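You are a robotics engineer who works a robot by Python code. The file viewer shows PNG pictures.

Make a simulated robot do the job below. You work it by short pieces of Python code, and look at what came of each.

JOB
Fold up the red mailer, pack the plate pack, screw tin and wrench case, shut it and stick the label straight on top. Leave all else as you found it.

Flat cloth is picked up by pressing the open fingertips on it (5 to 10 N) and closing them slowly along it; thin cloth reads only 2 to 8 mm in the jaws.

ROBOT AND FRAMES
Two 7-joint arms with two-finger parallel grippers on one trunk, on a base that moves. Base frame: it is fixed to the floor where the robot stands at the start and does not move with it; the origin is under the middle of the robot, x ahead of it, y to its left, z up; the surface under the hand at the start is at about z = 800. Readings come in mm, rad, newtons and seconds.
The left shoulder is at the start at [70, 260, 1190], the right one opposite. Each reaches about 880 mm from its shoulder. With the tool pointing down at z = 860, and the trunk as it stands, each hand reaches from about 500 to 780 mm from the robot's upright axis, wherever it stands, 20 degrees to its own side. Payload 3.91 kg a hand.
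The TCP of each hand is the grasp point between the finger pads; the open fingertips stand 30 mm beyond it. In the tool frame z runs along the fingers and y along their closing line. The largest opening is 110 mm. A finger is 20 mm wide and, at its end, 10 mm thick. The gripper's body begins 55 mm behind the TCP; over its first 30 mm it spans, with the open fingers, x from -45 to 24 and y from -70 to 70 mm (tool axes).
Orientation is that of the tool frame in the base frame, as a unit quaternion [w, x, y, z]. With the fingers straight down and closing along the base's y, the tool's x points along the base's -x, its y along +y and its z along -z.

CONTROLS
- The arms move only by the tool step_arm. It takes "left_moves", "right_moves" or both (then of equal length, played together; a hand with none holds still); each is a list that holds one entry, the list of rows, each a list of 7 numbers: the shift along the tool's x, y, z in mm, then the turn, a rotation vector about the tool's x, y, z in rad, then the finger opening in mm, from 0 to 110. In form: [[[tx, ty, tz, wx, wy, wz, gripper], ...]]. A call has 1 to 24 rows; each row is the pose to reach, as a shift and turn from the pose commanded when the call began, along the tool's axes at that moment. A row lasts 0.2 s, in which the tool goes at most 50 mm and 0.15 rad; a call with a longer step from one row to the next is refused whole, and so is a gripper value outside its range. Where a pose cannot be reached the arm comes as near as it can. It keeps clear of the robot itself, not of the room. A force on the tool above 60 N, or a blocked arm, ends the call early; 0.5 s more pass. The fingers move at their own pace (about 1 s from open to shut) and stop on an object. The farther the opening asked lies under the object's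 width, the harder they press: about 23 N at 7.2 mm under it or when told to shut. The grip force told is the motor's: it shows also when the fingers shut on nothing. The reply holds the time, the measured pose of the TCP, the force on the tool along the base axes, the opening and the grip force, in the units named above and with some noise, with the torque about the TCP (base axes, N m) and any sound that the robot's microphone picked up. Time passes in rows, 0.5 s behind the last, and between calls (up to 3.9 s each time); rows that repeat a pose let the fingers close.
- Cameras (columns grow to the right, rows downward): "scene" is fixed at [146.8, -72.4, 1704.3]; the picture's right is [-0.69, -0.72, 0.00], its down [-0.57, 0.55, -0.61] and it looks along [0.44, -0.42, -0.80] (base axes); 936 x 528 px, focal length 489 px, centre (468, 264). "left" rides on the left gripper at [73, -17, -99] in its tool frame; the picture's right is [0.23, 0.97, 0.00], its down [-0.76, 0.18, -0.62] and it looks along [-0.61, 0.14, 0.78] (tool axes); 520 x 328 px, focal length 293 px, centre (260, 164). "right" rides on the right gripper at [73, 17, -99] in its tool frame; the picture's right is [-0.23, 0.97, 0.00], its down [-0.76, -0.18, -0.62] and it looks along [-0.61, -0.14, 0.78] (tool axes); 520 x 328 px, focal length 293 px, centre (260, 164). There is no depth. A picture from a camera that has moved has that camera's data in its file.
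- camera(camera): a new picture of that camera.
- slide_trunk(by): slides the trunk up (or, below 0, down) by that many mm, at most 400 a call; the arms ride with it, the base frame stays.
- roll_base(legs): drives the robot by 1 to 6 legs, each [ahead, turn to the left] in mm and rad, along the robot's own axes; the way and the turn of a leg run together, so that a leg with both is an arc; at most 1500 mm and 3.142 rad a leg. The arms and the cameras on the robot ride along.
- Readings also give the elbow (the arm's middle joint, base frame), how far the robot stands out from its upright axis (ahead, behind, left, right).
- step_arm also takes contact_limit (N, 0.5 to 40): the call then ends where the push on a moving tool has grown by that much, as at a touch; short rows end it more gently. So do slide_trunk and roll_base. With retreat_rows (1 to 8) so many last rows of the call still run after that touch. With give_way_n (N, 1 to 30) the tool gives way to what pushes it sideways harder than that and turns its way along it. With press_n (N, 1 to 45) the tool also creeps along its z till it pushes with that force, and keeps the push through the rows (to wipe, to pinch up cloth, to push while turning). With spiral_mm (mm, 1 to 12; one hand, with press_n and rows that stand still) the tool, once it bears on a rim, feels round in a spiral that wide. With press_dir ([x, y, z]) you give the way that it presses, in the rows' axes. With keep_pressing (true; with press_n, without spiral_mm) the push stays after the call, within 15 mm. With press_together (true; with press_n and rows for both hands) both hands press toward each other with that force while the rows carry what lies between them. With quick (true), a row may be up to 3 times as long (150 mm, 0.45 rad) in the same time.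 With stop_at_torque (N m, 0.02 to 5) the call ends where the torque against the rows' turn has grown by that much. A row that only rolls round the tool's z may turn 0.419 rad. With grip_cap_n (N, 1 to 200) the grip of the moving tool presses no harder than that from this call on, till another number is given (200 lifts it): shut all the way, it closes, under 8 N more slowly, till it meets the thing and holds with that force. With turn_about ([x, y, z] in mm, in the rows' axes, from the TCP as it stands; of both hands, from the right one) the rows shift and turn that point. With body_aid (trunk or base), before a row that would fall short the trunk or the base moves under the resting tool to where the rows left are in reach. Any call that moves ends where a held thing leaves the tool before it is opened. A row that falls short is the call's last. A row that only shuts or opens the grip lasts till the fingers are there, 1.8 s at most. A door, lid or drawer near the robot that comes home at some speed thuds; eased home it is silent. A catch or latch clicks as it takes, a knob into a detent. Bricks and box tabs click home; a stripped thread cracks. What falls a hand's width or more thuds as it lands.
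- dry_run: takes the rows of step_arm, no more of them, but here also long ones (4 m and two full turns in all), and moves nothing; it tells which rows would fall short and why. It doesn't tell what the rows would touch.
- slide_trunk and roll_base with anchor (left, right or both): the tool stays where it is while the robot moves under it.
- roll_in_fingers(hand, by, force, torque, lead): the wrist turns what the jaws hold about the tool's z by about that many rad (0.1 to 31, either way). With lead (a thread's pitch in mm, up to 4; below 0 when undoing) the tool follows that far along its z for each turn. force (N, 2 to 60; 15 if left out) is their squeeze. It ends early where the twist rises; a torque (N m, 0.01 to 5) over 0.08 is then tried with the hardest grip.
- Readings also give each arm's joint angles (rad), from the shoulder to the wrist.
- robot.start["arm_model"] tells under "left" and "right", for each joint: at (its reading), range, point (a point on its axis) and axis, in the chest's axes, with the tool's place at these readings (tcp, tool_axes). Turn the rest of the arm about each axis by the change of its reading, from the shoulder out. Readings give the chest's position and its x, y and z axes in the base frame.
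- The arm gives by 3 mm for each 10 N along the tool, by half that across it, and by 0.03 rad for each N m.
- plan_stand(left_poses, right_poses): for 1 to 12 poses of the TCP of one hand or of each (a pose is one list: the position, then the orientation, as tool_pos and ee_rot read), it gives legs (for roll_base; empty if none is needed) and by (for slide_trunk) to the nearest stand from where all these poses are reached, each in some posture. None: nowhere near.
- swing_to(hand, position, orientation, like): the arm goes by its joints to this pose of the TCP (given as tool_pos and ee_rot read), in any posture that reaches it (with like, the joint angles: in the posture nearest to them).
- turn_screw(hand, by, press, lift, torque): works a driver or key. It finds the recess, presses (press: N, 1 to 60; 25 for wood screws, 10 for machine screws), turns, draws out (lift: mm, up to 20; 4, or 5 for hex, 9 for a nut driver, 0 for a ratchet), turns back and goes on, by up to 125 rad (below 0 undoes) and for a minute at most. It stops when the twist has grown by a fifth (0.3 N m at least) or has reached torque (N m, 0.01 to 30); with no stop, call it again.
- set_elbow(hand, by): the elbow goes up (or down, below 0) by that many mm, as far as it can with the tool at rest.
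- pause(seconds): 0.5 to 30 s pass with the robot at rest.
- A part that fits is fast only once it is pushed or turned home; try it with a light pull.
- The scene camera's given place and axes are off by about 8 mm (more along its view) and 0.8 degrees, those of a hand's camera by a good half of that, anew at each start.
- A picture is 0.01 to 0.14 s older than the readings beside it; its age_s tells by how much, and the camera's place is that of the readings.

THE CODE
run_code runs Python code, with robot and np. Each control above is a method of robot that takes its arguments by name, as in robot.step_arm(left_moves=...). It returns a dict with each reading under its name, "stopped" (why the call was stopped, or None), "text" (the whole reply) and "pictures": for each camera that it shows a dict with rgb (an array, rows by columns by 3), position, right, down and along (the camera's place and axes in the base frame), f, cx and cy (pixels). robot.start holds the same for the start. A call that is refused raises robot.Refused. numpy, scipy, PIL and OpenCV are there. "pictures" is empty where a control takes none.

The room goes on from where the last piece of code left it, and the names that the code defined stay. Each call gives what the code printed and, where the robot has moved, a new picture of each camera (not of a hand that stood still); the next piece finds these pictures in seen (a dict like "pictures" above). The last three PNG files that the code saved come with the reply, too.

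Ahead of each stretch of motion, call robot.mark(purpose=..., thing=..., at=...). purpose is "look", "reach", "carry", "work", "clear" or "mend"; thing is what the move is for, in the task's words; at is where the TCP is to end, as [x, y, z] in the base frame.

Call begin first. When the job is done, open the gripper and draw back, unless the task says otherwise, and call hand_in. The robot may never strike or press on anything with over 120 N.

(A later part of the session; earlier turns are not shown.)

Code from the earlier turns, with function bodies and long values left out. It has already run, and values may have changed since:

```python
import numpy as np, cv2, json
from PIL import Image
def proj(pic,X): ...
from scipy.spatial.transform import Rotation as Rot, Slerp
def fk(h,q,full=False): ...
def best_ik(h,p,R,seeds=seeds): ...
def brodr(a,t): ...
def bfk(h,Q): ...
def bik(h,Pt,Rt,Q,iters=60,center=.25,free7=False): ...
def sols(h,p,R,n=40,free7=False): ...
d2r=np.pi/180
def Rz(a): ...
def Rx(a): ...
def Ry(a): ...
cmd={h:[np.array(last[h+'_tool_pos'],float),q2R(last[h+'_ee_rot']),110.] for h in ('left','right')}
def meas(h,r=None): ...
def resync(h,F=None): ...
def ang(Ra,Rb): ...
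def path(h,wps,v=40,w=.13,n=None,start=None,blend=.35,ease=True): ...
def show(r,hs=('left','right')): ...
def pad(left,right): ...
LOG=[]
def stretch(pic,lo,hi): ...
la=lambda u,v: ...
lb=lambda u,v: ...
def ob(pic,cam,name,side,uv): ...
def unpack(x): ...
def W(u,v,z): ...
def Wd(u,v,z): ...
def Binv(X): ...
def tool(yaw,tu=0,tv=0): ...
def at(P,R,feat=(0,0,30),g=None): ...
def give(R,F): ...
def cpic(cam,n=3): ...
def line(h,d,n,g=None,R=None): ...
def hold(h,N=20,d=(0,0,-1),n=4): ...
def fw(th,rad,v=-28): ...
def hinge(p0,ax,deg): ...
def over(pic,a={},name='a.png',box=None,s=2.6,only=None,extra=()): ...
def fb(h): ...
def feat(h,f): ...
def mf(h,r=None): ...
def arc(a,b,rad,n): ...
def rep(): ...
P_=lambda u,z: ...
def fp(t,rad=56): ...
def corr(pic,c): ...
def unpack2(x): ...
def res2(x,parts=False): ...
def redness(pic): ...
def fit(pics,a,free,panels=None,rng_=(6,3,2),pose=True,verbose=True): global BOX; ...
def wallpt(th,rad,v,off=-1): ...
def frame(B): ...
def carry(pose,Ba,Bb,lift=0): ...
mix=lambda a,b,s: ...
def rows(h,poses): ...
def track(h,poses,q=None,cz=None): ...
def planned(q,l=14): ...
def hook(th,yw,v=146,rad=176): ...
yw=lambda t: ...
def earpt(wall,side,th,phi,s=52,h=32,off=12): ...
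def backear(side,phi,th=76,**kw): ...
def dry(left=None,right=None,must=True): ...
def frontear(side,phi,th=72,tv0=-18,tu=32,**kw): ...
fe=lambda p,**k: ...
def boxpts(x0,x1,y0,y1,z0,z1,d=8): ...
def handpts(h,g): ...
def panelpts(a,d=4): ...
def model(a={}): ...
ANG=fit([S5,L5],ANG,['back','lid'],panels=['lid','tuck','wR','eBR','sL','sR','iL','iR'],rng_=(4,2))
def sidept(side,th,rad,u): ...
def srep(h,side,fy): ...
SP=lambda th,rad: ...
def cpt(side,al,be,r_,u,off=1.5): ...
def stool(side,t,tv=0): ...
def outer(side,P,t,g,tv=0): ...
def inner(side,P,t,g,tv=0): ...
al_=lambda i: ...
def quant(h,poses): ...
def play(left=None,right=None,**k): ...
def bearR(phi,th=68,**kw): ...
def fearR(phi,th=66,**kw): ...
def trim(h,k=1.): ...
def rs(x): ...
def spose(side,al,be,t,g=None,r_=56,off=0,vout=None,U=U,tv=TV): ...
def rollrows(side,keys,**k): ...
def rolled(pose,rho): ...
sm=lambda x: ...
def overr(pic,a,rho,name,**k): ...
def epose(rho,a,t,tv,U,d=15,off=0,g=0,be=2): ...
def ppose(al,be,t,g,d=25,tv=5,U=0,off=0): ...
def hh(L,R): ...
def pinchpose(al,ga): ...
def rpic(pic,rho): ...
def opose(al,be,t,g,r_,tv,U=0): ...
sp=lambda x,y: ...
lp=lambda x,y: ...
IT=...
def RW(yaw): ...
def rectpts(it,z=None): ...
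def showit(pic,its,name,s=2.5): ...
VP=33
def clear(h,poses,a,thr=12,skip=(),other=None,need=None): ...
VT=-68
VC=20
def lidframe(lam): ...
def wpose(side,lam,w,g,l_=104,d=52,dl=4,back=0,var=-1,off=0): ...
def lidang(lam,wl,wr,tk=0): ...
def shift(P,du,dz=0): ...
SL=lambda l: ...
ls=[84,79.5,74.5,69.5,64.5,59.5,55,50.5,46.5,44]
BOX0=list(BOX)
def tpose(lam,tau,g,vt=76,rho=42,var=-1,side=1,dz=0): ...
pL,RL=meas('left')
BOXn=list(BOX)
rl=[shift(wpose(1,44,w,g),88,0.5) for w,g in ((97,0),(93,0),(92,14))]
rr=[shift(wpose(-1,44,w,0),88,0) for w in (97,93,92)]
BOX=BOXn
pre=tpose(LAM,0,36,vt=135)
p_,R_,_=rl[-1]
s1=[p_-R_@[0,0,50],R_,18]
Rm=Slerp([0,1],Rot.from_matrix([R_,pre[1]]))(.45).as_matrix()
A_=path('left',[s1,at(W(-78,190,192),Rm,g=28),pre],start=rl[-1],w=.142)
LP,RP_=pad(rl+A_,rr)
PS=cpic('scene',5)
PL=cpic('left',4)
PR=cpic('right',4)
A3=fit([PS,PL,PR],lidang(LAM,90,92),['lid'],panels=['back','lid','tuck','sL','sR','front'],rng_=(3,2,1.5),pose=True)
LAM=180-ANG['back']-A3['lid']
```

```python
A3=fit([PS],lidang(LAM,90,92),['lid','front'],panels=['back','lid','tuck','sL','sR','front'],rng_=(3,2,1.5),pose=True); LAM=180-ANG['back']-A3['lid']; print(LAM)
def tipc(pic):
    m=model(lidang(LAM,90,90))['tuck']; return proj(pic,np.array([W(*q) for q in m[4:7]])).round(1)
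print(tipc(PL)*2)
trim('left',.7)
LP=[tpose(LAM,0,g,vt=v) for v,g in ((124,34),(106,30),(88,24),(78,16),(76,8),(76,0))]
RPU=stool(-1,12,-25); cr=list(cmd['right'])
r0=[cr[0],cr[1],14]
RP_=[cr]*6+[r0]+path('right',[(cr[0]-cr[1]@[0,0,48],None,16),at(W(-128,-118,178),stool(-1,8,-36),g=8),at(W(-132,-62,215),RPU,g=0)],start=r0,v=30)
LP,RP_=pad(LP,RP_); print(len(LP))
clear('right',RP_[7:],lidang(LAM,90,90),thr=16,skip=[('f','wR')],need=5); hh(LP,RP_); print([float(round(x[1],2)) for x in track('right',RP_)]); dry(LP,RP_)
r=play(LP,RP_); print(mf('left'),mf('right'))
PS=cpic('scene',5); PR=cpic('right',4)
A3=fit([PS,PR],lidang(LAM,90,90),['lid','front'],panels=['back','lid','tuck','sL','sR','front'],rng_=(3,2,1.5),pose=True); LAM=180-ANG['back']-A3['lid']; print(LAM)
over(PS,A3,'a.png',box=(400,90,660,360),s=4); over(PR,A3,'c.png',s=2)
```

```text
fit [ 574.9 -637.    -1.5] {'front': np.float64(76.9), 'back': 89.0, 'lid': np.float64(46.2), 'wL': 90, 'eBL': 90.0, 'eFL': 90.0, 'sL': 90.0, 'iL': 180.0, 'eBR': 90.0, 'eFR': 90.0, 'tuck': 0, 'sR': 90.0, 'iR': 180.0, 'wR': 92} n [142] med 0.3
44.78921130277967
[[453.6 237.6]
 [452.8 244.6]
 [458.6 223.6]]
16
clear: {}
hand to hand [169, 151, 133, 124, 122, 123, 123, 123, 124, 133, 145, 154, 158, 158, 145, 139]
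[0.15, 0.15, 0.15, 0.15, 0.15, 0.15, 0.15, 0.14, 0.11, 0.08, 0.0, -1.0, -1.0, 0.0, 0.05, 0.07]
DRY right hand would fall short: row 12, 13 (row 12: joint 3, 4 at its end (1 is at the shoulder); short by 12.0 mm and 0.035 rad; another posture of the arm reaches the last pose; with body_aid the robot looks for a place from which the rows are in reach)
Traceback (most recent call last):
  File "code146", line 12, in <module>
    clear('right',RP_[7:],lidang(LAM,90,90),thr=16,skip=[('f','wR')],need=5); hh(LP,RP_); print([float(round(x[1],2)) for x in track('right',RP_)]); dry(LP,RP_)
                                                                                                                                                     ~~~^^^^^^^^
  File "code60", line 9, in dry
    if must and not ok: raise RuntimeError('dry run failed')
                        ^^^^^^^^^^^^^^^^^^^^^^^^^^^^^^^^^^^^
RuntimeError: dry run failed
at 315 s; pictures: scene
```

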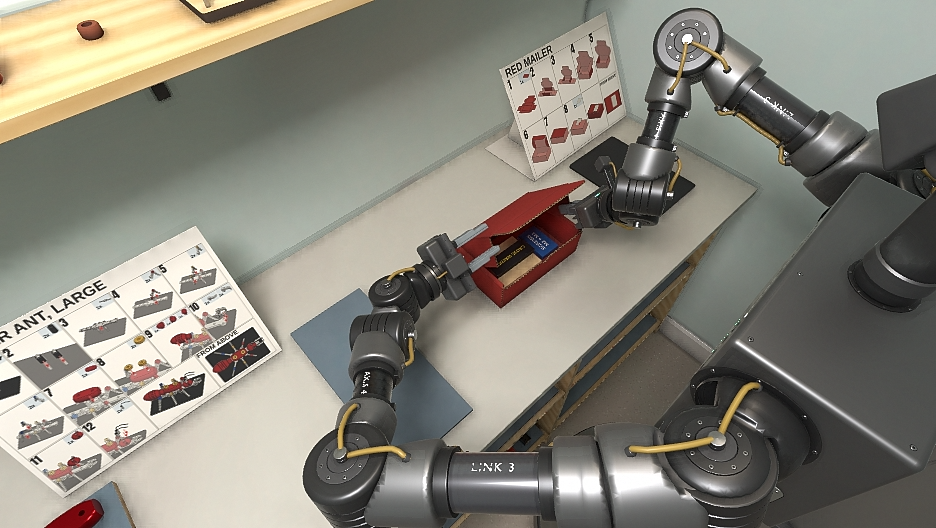

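```python
BOX=[576.5,-637.5,-1.8]; LAM=45.4; ANG['front']=85.8; print(tipc(PL)*2)
LP=[tpose(LAM,0,g,vt=v) for v,g in ((124,34),(106,30),(88,24),(78,16),(76,8),(76,0))]
RPU=stool(-1,12,-15)
RP_=[cr]*6+[r0]+path('right',[(cr[0]-cr[1]@[0,0,40]+Wd(0,-4,0),None,16),at(W(-88,-175,165),stool(-1,14,-30),g=8),at(W(-122,-135,198),stool(-1,14,-18),g=0),at(W(-126,-62,208),RPU,g=0)],start=r0,v=32)
LP,RP_=pad(LP,RP_); print(len(LP))
clear('right',RP_[7:],lidang(LAM,90,90),thr=16,skip=[('f','wR')],need=5); clear('right',RP_[10:],lidang(LAM,90,90),thr=16); hh(LP,RP_); print([float(round(x[1],2)) for x in track('right',RP_)]); dry(LP,RP_)
r=play(LP,RP_); print(mf('left'),mf('right'))
PS=cpic('scene',5); PR=cpic('right',4)
A3=fit([PS,PR],lidang(LAM,90,90),['lid'],panels=['back','lid','tuck','sL','sR'],rng_=(3,2,1.5),pose=True); LAM=180-ANG['back']-A3['lid']; print(LAM)
over(PS,A3,'a.png',box=(400,90,660,360),s=4); over(PR,A3,'c.png',s=2)
```

```text
[[465.4 236.8]
 [465.2 243.6]
 [471.4 222.2]]
18
clear: {}
clear: {}
hand to hand [169, 151, 133, 124, 123, 123, 123, 125, 132, 151, 174, 192, 200, 196, 179, 160, 144, 137]
[0.15, 0.15, 0.15, 0.15, 0.15, 0.15, 0.15, 0.13, 0.13, 0.1, 0.07, 0.07, 0.08, 0.1, 0.12, 0.16, 0.19, 0.21]
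DRY every row is in reach
t 319.3 stopped: None
  left [ 524.5 -531.7 1020.3] err [ 0.7 -1.9  1.8] 0.006 F [-0.2, 0.2, 0.9] T [0.13, -0.04, 0.01] gap 2.4 22.2 q [ 1.25  0.71 -1.65  1.7   0.05  0.62  0.45]
  right [ 439.9 -701.8 1037.4] err [-0.8 -0.5  1.1] 0.005 F [0.7, -0.2, -0.5] T [-0.01, -0.02, 0.02] gap 0.0 18.0 q [ 2.17  0.39 -2.02  2.3  -0.95 -0.03  0.37]
   left joints allow a turn about the tool's z of : [3.84, -2.793]
   right joints allow a turn about the tool's z of : [2.618, -3.316]
[-0.2  0.2  0.9] [ 0.7 -0.2 -0.5]
fit [ 575.1 -639.3   -2.7] {'front': 85.8, 'back': 89.0, 'lid': np.float64(45.6), 'wL': 90, 'eBL': 90.0, 'eFL': 90.0, 'sL': 90.0, 'iL': 180.0, 'eBR': 90.0, 'eFR': 90.0, 'tuck': 0, 'sR': 90.0, 'iR': 180.0, 'wR': 90} n [122, 23] med 0.28
45.432413686236295
at 319 s; pictures: scene, right, left, a.png, c.png
```

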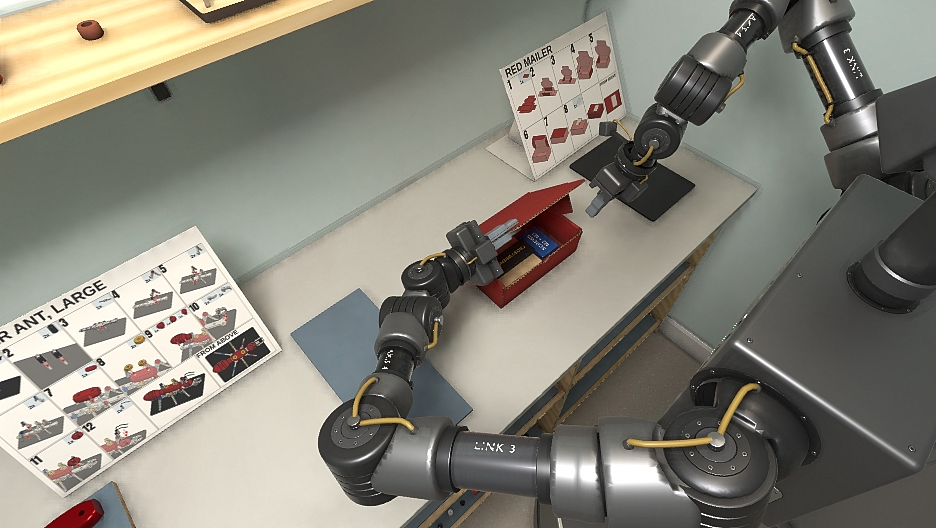

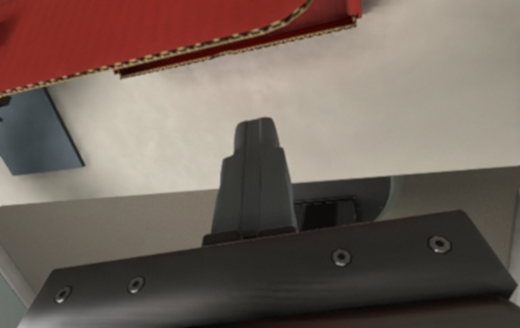

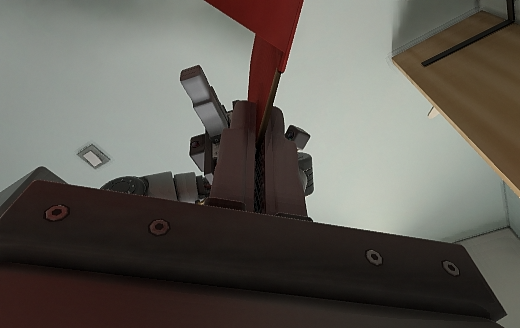

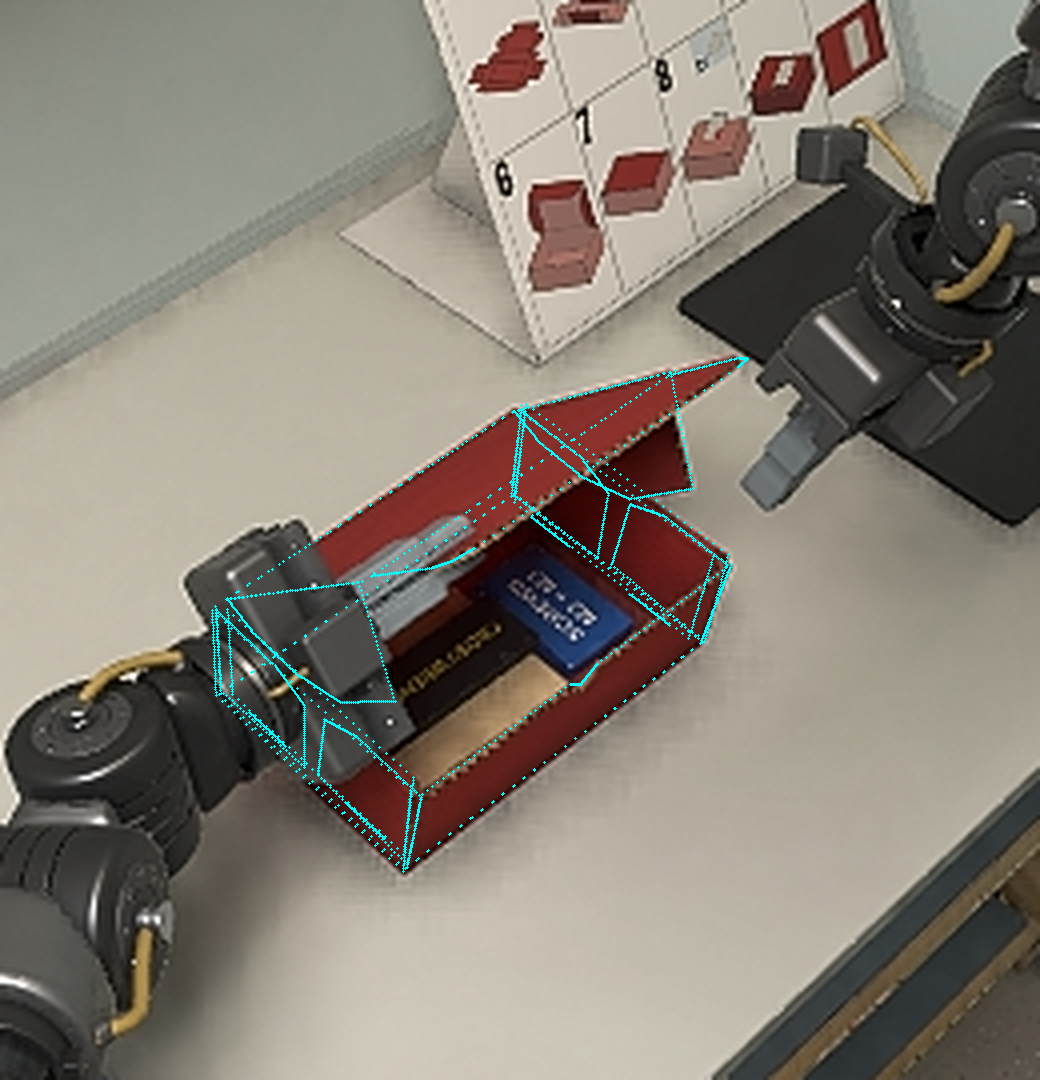

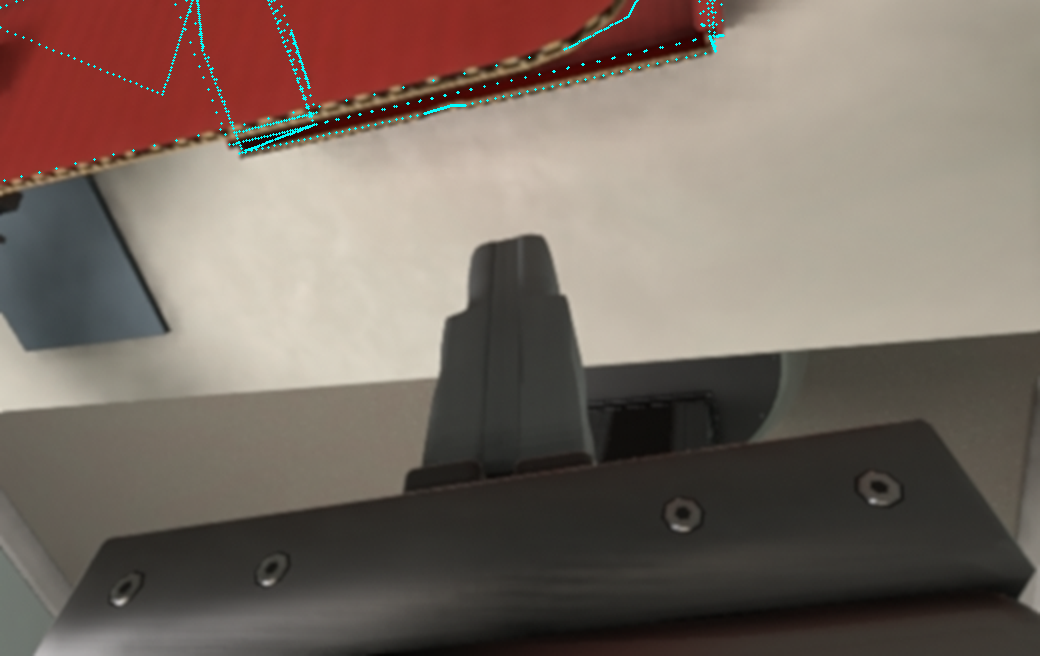

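```python
import inspect
S=cpic('scene'); Lp=cpic('left'); Rp=cpic('right')
BOXF=list(BOX)
over(S,lidang(45.4,90,90,0),'a.png',box=(400,100,800,400),s=2.6)
over(Lp,lidang(45.4,90,90,0),'b.png',s=2)
over(Rp,lidang(45.4,90,90,0),'c.png',s=2)
```

```text
at 319 s; pictures: a.png, b.png, c.png
```

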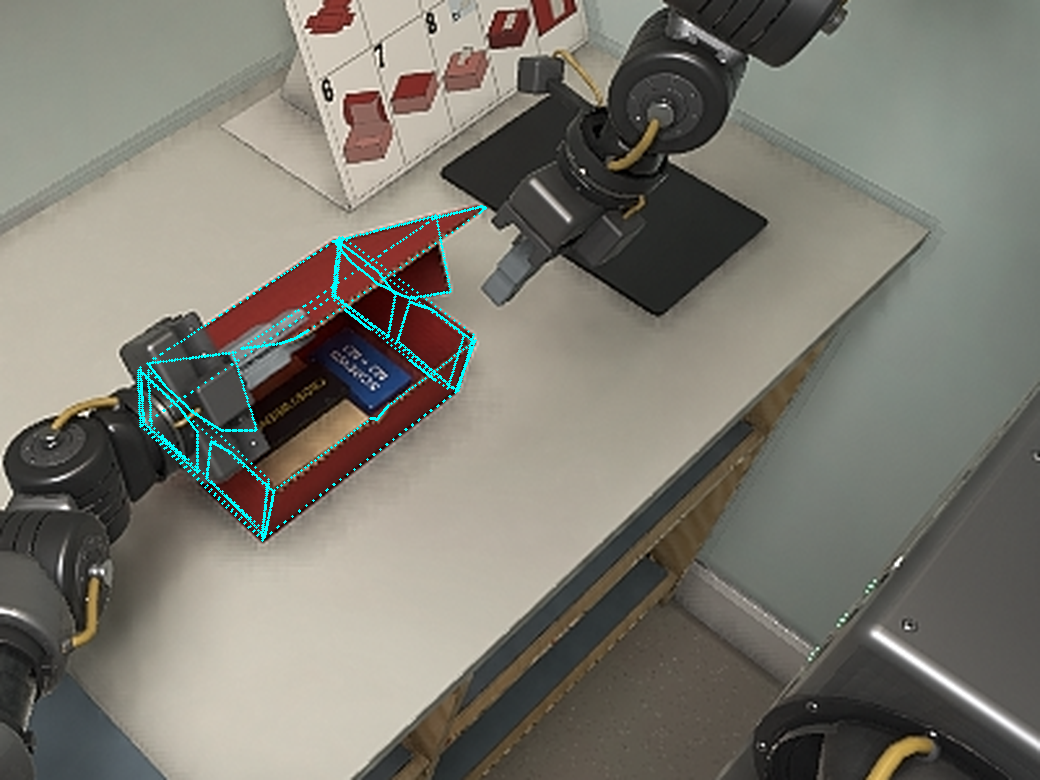

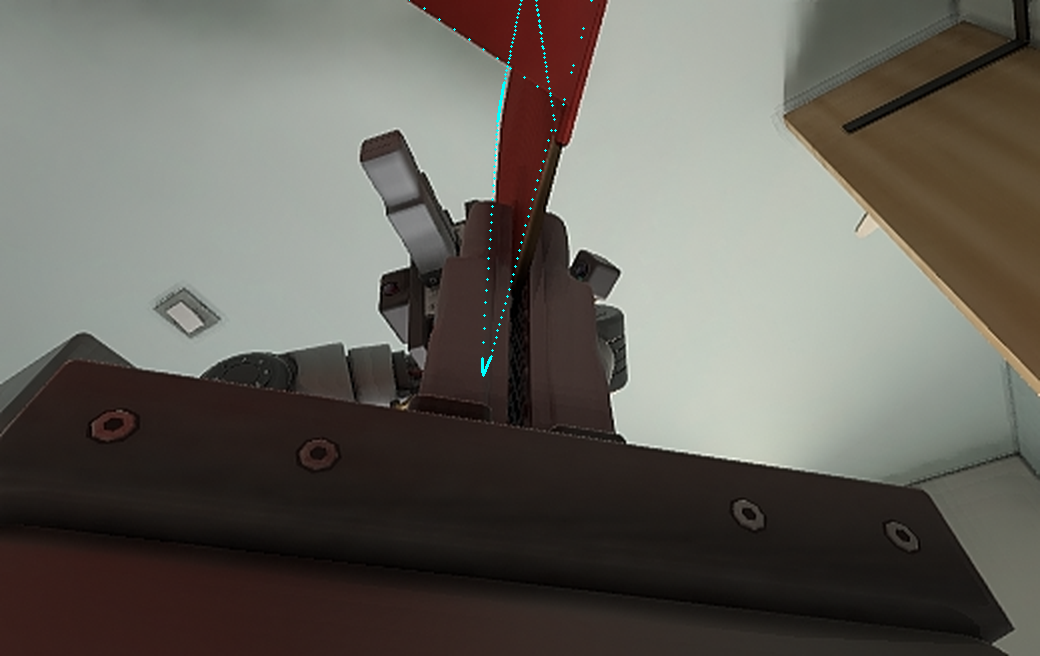

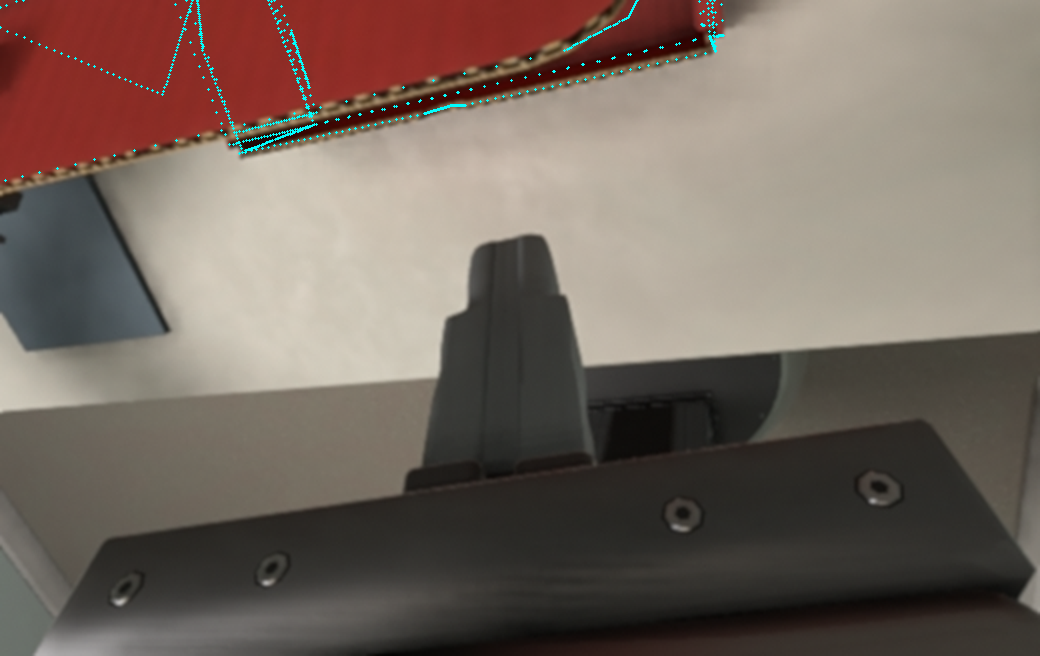

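```python
crop_=Image.fromarray(S['rgb']).crop((470,200,600,320)).resize((1040,960),Image.LANCZOS); 
im=np.array(crop_)
def dr(P,c):
    q=(proj(S,np.array([W(*p) for p in P]))-[470,200])*8
    cv2.polylines(im,[q.astype(np.int32)],False,c,1)
for z,c in ((25,(0,255,0)),(45,(255,255,0))):
    for u in (-70,-50): dr([(u,-110,z),(u,110,z)],c)
Image.fromarray(im).save('a.png')
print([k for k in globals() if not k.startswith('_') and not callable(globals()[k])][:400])
for r in LOG[-3:]: print(r['text'][:600]); print()
```

```text
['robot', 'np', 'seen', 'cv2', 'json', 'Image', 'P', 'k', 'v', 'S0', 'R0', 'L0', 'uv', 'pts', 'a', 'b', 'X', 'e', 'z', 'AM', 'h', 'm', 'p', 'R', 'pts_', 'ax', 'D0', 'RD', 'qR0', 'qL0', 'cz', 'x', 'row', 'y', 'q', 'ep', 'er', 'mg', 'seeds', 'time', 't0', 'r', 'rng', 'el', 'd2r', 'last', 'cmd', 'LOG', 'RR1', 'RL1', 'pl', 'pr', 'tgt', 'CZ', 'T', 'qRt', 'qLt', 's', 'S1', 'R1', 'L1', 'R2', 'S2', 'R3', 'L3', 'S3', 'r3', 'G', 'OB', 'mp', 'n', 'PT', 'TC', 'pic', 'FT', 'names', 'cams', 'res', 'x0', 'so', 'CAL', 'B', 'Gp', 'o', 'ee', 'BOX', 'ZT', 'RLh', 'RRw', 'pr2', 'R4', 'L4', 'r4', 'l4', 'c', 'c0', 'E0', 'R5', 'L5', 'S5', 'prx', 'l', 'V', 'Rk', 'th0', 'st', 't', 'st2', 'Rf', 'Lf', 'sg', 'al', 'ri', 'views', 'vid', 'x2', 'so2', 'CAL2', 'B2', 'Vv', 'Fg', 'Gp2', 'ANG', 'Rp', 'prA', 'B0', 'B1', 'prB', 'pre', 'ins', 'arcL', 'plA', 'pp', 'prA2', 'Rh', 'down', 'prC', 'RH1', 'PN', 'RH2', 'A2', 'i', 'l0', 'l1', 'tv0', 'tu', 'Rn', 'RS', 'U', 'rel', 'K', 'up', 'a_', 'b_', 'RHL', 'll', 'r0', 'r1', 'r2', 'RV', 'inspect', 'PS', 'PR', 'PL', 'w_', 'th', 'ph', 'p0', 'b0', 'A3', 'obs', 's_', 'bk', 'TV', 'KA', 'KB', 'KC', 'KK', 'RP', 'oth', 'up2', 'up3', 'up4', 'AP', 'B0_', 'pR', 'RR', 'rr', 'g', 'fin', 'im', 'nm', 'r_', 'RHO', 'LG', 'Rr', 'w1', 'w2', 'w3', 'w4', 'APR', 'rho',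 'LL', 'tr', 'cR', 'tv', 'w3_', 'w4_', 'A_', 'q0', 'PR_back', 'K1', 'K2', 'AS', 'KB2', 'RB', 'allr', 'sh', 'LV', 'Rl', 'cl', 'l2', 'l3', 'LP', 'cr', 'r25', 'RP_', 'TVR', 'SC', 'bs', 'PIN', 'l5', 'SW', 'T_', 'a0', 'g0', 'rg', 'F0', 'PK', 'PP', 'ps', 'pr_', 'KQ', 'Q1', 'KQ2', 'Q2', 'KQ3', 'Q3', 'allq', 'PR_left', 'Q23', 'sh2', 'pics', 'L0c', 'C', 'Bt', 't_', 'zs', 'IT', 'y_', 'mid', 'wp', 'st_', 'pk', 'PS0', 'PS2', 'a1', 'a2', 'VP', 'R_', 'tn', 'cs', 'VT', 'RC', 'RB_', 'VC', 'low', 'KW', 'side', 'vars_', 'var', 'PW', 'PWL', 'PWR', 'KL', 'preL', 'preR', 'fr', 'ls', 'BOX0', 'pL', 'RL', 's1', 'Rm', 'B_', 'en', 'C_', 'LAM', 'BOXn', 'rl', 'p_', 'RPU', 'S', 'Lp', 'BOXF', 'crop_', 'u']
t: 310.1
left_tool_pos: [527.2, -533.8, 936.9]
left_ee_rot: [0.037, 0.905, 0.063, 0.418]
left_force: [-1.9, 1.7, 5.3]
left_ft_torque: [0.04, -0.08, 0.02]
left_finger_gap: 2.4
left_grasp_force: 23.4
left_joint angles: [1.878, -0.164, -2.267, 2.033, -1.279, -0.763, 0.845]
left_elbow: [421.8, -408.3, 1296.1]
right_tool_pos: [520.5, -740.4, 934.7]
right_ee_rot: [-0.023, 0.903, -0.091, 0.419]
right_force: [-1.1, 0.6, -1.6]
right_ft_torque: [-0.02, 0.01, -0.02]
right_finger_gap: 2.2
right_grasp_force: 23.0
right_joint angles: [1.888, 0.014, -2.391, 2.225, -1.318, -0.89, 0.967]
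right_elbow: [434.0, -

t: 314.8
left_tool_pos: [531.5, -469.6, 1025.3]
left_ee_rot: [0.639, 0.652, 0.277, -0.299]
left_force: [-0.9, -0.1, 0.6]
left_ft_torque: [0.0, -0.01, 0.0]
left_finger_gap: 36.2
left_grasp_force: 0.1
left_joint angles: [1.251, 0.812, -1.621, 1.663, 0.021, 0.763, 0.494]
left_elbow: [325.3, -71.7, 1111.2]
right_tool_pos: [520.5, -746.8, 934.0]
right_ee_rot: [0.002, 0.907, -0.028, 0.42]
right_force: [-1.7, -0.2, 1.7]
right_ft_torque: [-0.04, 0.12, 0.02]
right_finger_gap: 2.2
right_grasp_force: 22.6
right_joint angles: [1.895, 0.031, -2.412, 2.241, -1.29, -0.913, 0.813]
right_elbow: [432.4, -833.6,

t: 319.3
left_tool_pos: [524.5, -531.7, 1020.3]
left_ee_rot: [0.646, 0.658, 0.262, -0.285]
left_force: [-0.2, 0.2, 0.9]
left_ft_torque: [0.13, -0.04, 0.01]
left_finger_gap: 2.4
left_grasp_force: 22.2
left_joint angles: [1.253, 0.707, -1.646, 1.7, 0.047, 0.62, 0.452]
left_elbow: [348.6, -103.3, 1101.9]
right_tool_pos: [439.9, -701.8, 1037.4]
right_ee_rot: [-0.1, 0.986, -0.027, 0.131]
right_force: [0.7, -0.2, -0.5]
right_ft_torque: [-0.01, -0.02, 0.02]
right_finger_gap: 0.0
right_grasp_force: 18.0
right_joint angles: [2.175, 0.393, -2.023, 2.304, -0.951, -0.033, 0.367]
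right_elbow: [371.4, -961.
at 319 s; pictures: a.png
```

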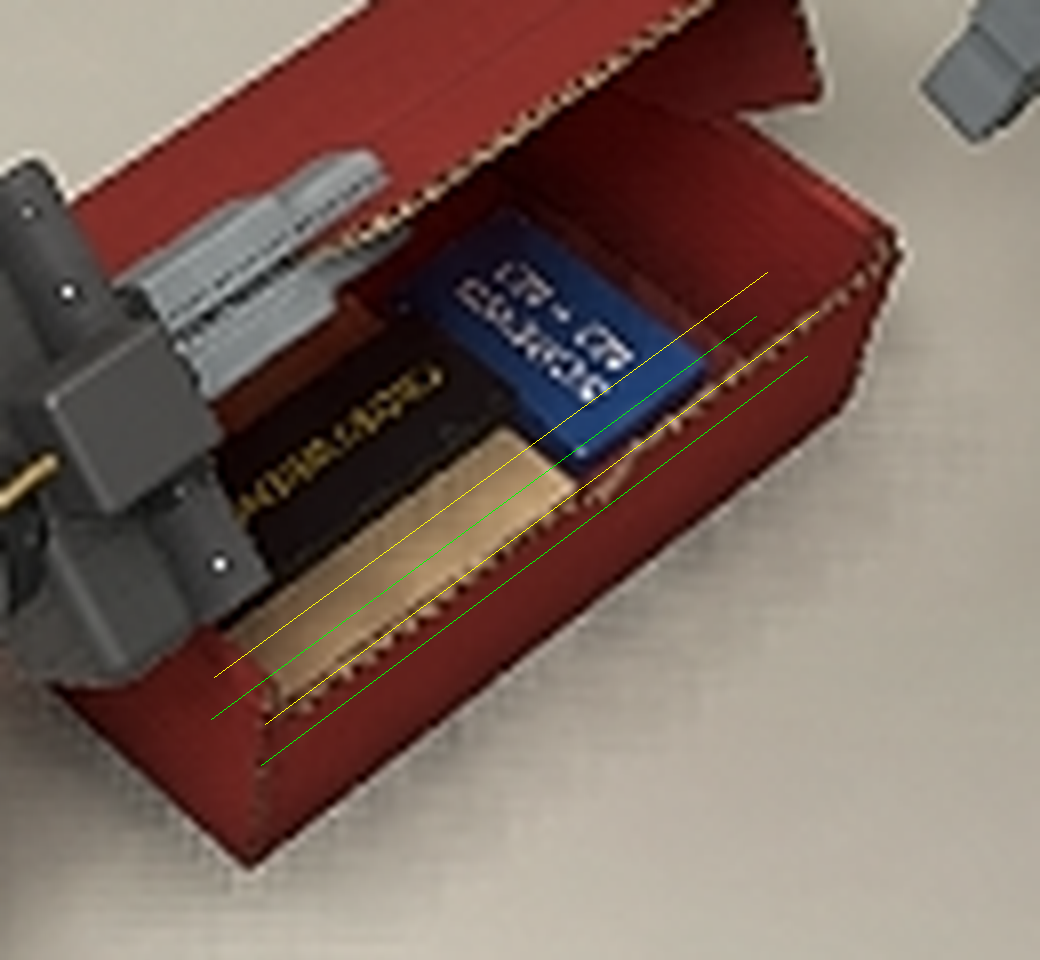

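```python
print(IT); print(VP,VT,VC)
BOX=[575.5,-638.8,-2.4]
p,R,g=tpose(45.4,0,0); print(p,cmd['left'][0],meas('left')[0],ang(R,cmd['left'][1]))
for lamE in (40,36,33):
    ts=np.linspace(0,1,14)[1:]; s_=ts*ts*(3-2*ts)*.5+ts*.5
    KB=[(45.4+(lamE-45.4)*s,85*s) for s in s_]
    LB=[tpose(l,t,0) for l,t in KB]
    tr=track('left',LB); print(lamE,[round(x[1],2) for x in tr],tr[-1][2][3].round(),tr[-1][0].round(2))
    clear('left',LB,lambda i:lidang(KB[i][0],90,90,KB[i][1]),skip=[('f','tuck')])
```

```text
{'pack': {'c': array([ 491.11595127, -602.27732512]), 'a': np.float64(-91.84474732898241), 'w': 97.7, 'l': 127.7, 'top': 818}, 'tin': {'c': array([ 633. , -181.8]), 'a': 10.4, 'w': 53, 'l': 83.7, 'top': 823}, 'case': {'c': array([ 686. , -258.5]), 'a': 3.1, 'w': 43, 'l': 118.5, 'top': 822}}
33 -68 20
[ 523.97710765 -530.54748936 1018.54507897] [ 523.84633576 -529.79296152 1018.54507897] [ 524.5 -531.7 1020.3] 0.010471975511965971
40 [np.float64(0.82), np.float64(0.81), np.float64(0.81), np.float64(0.8), np.float64(0.81), np.float64(0.79), np.float64(0.76), np.float64(0.74), np.float64(0.72), np.float64(0.7), np.float64(0.69), np.float64(0.68), np.float64(0.68)] [ 356. -119. 1085.] [ 1.24  0.65 -1.89  1.59  0.29  0.68 -1.14]
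clear: {('f-', 'wL'): (4.0, 12)}
36 [np.float64(0.82), np.float64(0.81), np.float64(0.8), np.float64(0.8), np.float64(0.8), np.float64(0.78), np.float64(0.75), np.float64(0.73), np.float64(0.71), np.float64(0.69), np.float64(0.68), np.float64(0.67), np.float64(0.66)] [ 355. -120. 1080.] [ 1.22  0.64 -1.9   1.59  0.31  0.68 -1.23]
clear: {('f-', 'wL'): (4.0, 12)}
33 [np.float64(0.82), np.float64(0.81), np.float64(0.8), np.float64(0.8), np.float64(0.8), np.float64(0.77), np.float64(0.75), np.float64(0.72), np.float64(0.7), np.float64(0.68), np.float64(0.67), np.float64(0.66), np.float64(0.65)] [ 354. -121. 1076.] [ 1.21  0.64 -1.91  1.58  0.32  0.68 -1.29]
clear: {('f-', 'wL'): (4.0, 12)}
at 319 s; pictures: none, as the robot has not moved
```

```python
ts=np.linspace(0,1,15)[1:]; s_=sm(ts)*.5+ts*.5
KB=[(45.4+(36-45.4)*s,85*s) for s in s_]
LB=[tpose(l,t,0) for l,t in KB]
def tpt(lam,tau,rho,off=0,v=-35):
    o,el,en=lidframe(lam); et=el*np.cos(tau*d2r)+en*np.sin(tau*d2r); no=el*np.sin(tau*d2r)-en*np.cos(tau*d2r)
    return o+153*el+rho*et+(1.5+off)*no+[0,v,0]
# contact corner of the closed right fingers
for f_ in ((10,10,30),(10,-10,30)): print(f_,Rz(-BOX[2])@RPU@np.array(f_,float))
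FC=(10,0,30)
pre=at(W(*tpt(36,85,48,12)),RPU,FC,0)
RBp=[list(cmd['right'])]*6+path('right',[pre],n=8)
clear('right',RBp,lambda i:lidang(KB[i][0],90,90,KB[i][1]),thr=20,need=6)
hh(LB,RBp)
tr=track('right',RBp); print([round(x[1],2) for x in tr],tr[-1][2][3].round())
dry(LB,RBp)
robot.mark(purpose='work',thing='red mailer: fold the tuck flap down',at=list(map(float,LB[-1][0])))
r=play(LB,RBp)
S=cpic('scene'); Lp=cpic('left'); Rp=cpic('right')
A=lidang(36,90,90,85)
over(S,A,'a.png',box=(420,130,680,330),s=4)
over(Lp,A,'b.png',s=2)
over(Rp,A,'c.png',s=2)
```

```text
(10, 10, 30) [ 17.46784819  -4.11207884 -27.89202551]
(10, -10, 30) [ 17.26298918  15.44980053 -23.7337917 ]
clear: {('f+', 'tuck'): (12.2, 13), ('f-', 'tuck'): (13.4, 13)}
hand to hand [135, 134, 134, 134, 133, 133, 131, 127, 122, 117, 112, 106, 103, 101]
[np.float64(0.21), np.float64(0.21), np.float64(0.21), np.float64(0.21), np.float64(0.21), np.float64(0.21), np.float64(0.22), np.float64(0.24), np.float64(0.26), np.float64(0.28), np.float64(0.31), np.float64(0.34), np.float64(0.36), np.float64(0.37)] [ 412. -934. 1328.]
DRY every row is in reach
t 322.6 stopped: None
  left [ 509.6 -531.2  939.1] err [ 0.  -1.3  1.2] 0.005 F [-0.7, -0.7, 1.3] T [-0.09, 0.17, -0.02] gap 2.4 23.2 q [ 1.25  0.63 -1.97  1.57  0.38  0.68 -1.19]
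  right [ 471.7 -675.7  967.7] err [-0.3 -0.5 -0.4] 0.013 F [0.1, 0.9, 0.2] T [-0.05, 0.02, 0.05] gap 0.0 18.0 q [ 1.98  0.3  -2.07  2.14 -0.93 -0.16  0.27]
   left joints allow a turn about the tool's z of : [2.094, -4.887]
   right joints allow a turn about the tool's z of : [2.793, -3.316]
at 323 s; pictures: scene, right, left, a.png, b.png, c.png
```

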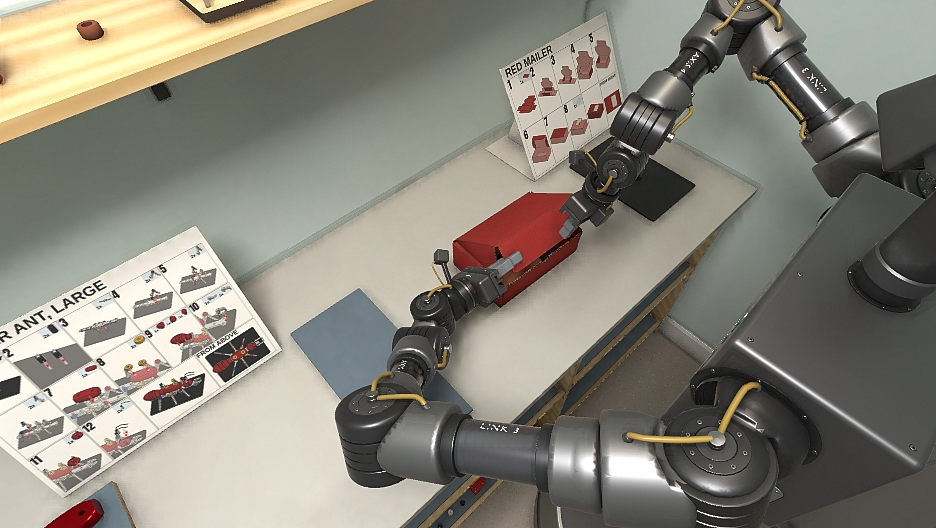

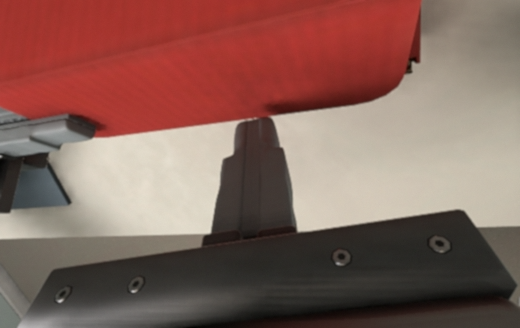

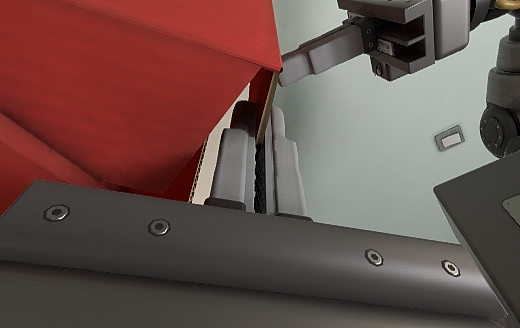

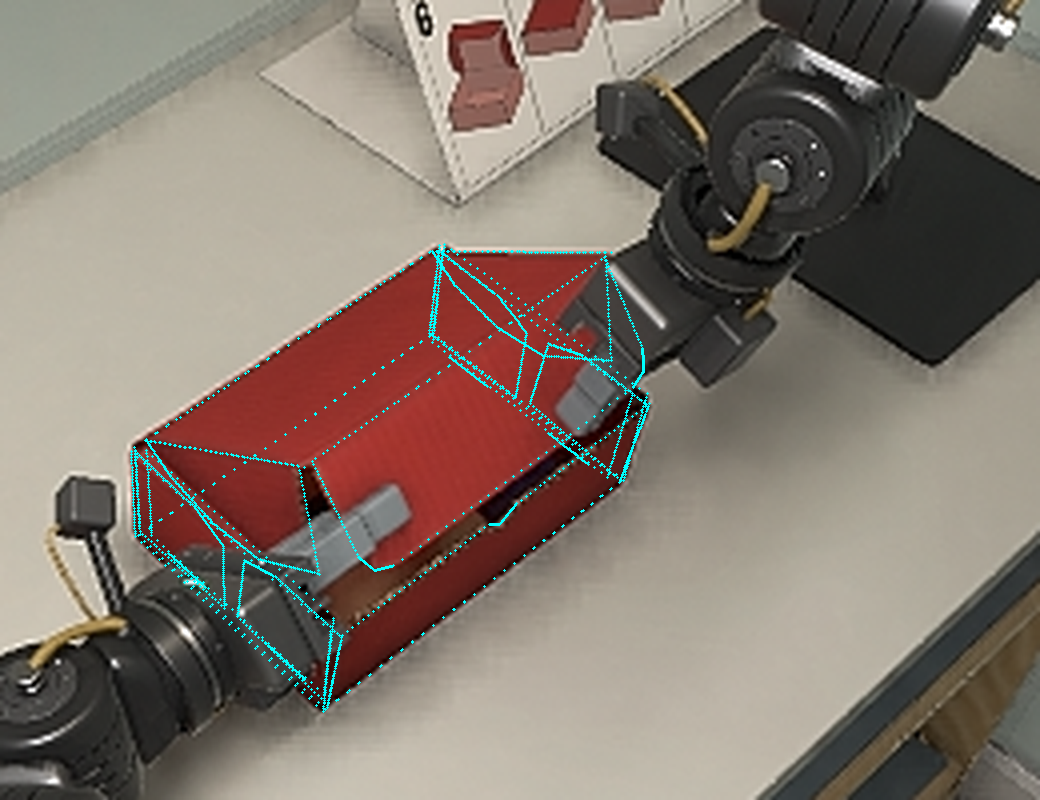

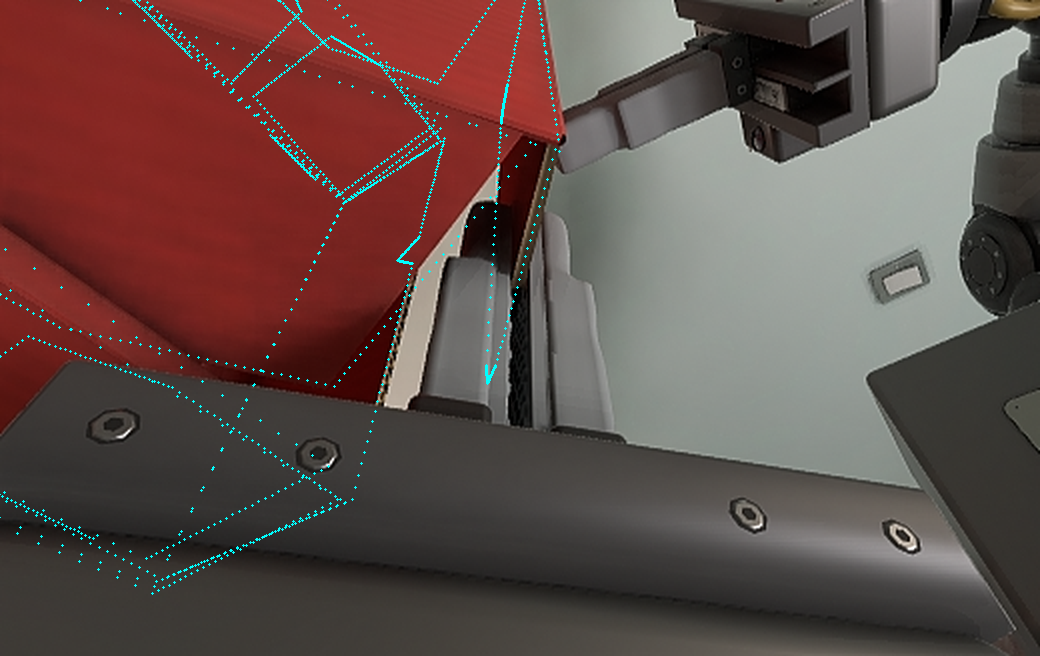

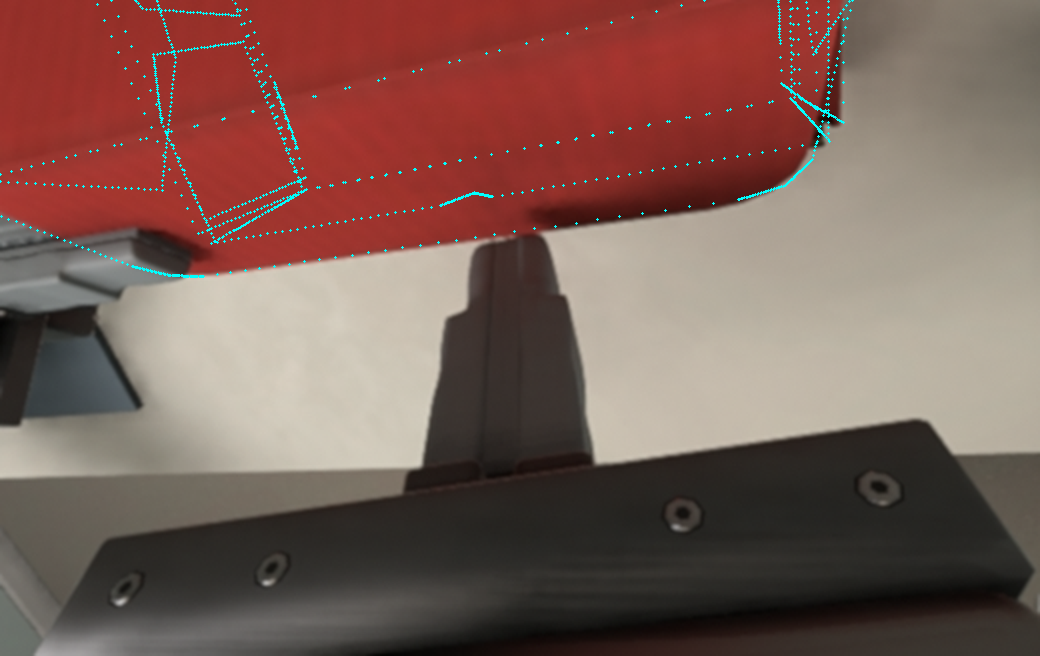

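```python
def hpose(lam,ell=100,off=0,vt=62,tilt=7,g=0):
    o,el,en=lidframe(lam); t=tilt*d2r
    z=np.array([0,-1.,0])*np.cos(t)+en*np.sin(t); x=-en*np.cos(t)+np.array([0,-1.,0])*np.sin(t)
    return list(at(W(*(o+ell*el-(1.5+off)*en+[0,vt,0])),Rz(BOX[2])@np.c_[x,np.cross(z,x),z],(-10,0,30),g))
Rc=path('right',[at(W(*tpt(36,85,48,0.5)),RPU,FC,0)],n=3)
c0=list(cmd['left'])
w1=tpose(36,85,9,vt=130); w1[0]=w1[0]+Wd(-1.5,0,1.3)
w2=hpose(36,105,20,vt=130,g=3); w3=hpose(36,100,14,vt=64); w4=hpose(36,100,4,vt=62)
Lc=[c0,c0,[c0[0],c0[1],9],[c0[0]+Wd(-.5,0,.5),c0[1],9],[c0[0]+Wd(-.8,2,.7),c0[1],9]]
Lc+=path('left',[w1,w2,w3,w4],v=20,start=Lc[-1],blend=.25)
print(len(Lc))
A=lidang(36,90,90,85)
clear('left',Lc[7:],A,thr=12)
print([np.round(Binv(p+R@[0,0,30])).tolist() for p,R,g in Lc])
L_,R_=pad(Lc,Rc); hh(L_,R_)
tr=track('left',Lc); print([round(float(x[1]),2) for x in tr])
dry(L_,R_)
```

```text
19
clear: {('f+', 'tuck'): (8.1, 0), ('f-', 'tuck'): (6.9, 0), ('f-', 'wL'): (6.0, 0), ('f+', 'lid'): (5.5, 11), ('f-', 'lid'): (5.5, 11), ('f+', 'wL'): (11.4, 11)}
[[-70.0, 76.0, 138.0], [-70.0, 76.0, 138.0], [-70.0, 76.0, 138.0], [-71.0, 76.0, 138.0], [-71.0, 78.0, 139.0], [-71.0, 84.0, 139.0], [-71.0, 98.0, 139.0], [-71.0, 115.0, 139.0], [-64.0, 126.0, 142.0], [-51.0, 130.0, 146.0], [-34.0, 129.0, 151.0], [-17.0, 129.0, 157.0], [-1.0, 128.0, 162.0], [10.0, 122.0, 164.0], [15.0, 109.0, 164.0], [15.0, 91.0, 162.0], [14.0, 74.0, 159.0], [12.0, 62.0, 156.0], [9.0, 61.0, 151.0]]
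hand to hand [101, 100, 100, 100, 101, 105, 115, 128, 136, 140, 142, 146, 151, 152, 146, 136, 127, 117, 113]
[0.6, 0.61, 0.63, 0.64, 0.65, 0.65, 0.66, 0.67, 0.68, 0.69, 0.7, 0.71, 0.71, 0.72, 0.72, 0.73, 0.73, 0.74, 0.74]
DRY every row is in reach
at 323 s; pictures: scene
```

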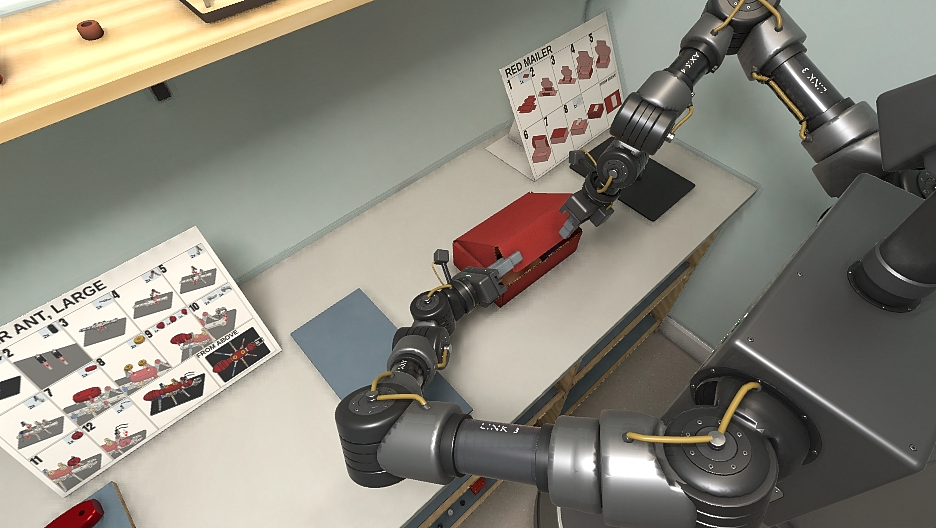

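```python
Lc=Lc[:5]+path('left',[w1,w2],v=20,start=Lc[4],blend=.25)
robot.mark(purpose='reach',thing='red mailer: hold the tuck, move the left hand to the lid top',at=list(map(float,w4[0])))
r=play(Lc,Rc)
S=cpic('scene'); Lp=cpic('left'); Rp=cpic('right')
BX=list(BOX)
A=fit([S,Rp],lidang(36,90,90,85),['lid','tuck'])
print('lam',180-A['back']-A['lid'])
over(S,A,'a.png',box=(420,130,680,330),s=4)
over(Lp,A,'b.png',s=2)
over(Rp,A,'c.png',s=2)
```

```text
t 326.1 stopped: None
  left [ 598.4 -483.9  969.9] err [-0.3 -2.8  0.1] 0.004 F [0.1, 0.0, 0.0] T [-0.02, 0.02, -0.01] gap 2.6 0.0 q [ 1.35  0.56 -1.94  1.2   0.32  1.01 -1.1 ]
  right [ 479.5 -674.7  961.8] err [-1.1  0.8  1.3] 0.013 F [-1.2, -0.8, 2.3] T [0.0, 0.03, -0.03] gap 0.0 18.4 q [ 1.96  0.29 -2.09  2.11 -0.91 -0.16  0.24]
   left joints allow a turn about the tool's z of : [2.618, -5.236]
   right joints allow a turn about the tool's z of : [2.793, -3.316]
fit [ 584.6 -635.8   -1.4] {'front': 85.8, 'back': 89.0, 'lid': np.float64(57.9), 'wL': 90, 'eBL': 90.0, 'eFL': 90.0, 'sL': 90.0, 'iL': 180.0, 'eBR': 90.0, 'eFR': 90.0, 'tuck': np.float64(71.2), 'sR': 90.0, 'iR': 180.0, 'wR': 90} n [226, 40] med 0.48
lam 33.142427170405
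at 326 s; pictures: scene, right, left, a.png, b.png, c.png
```

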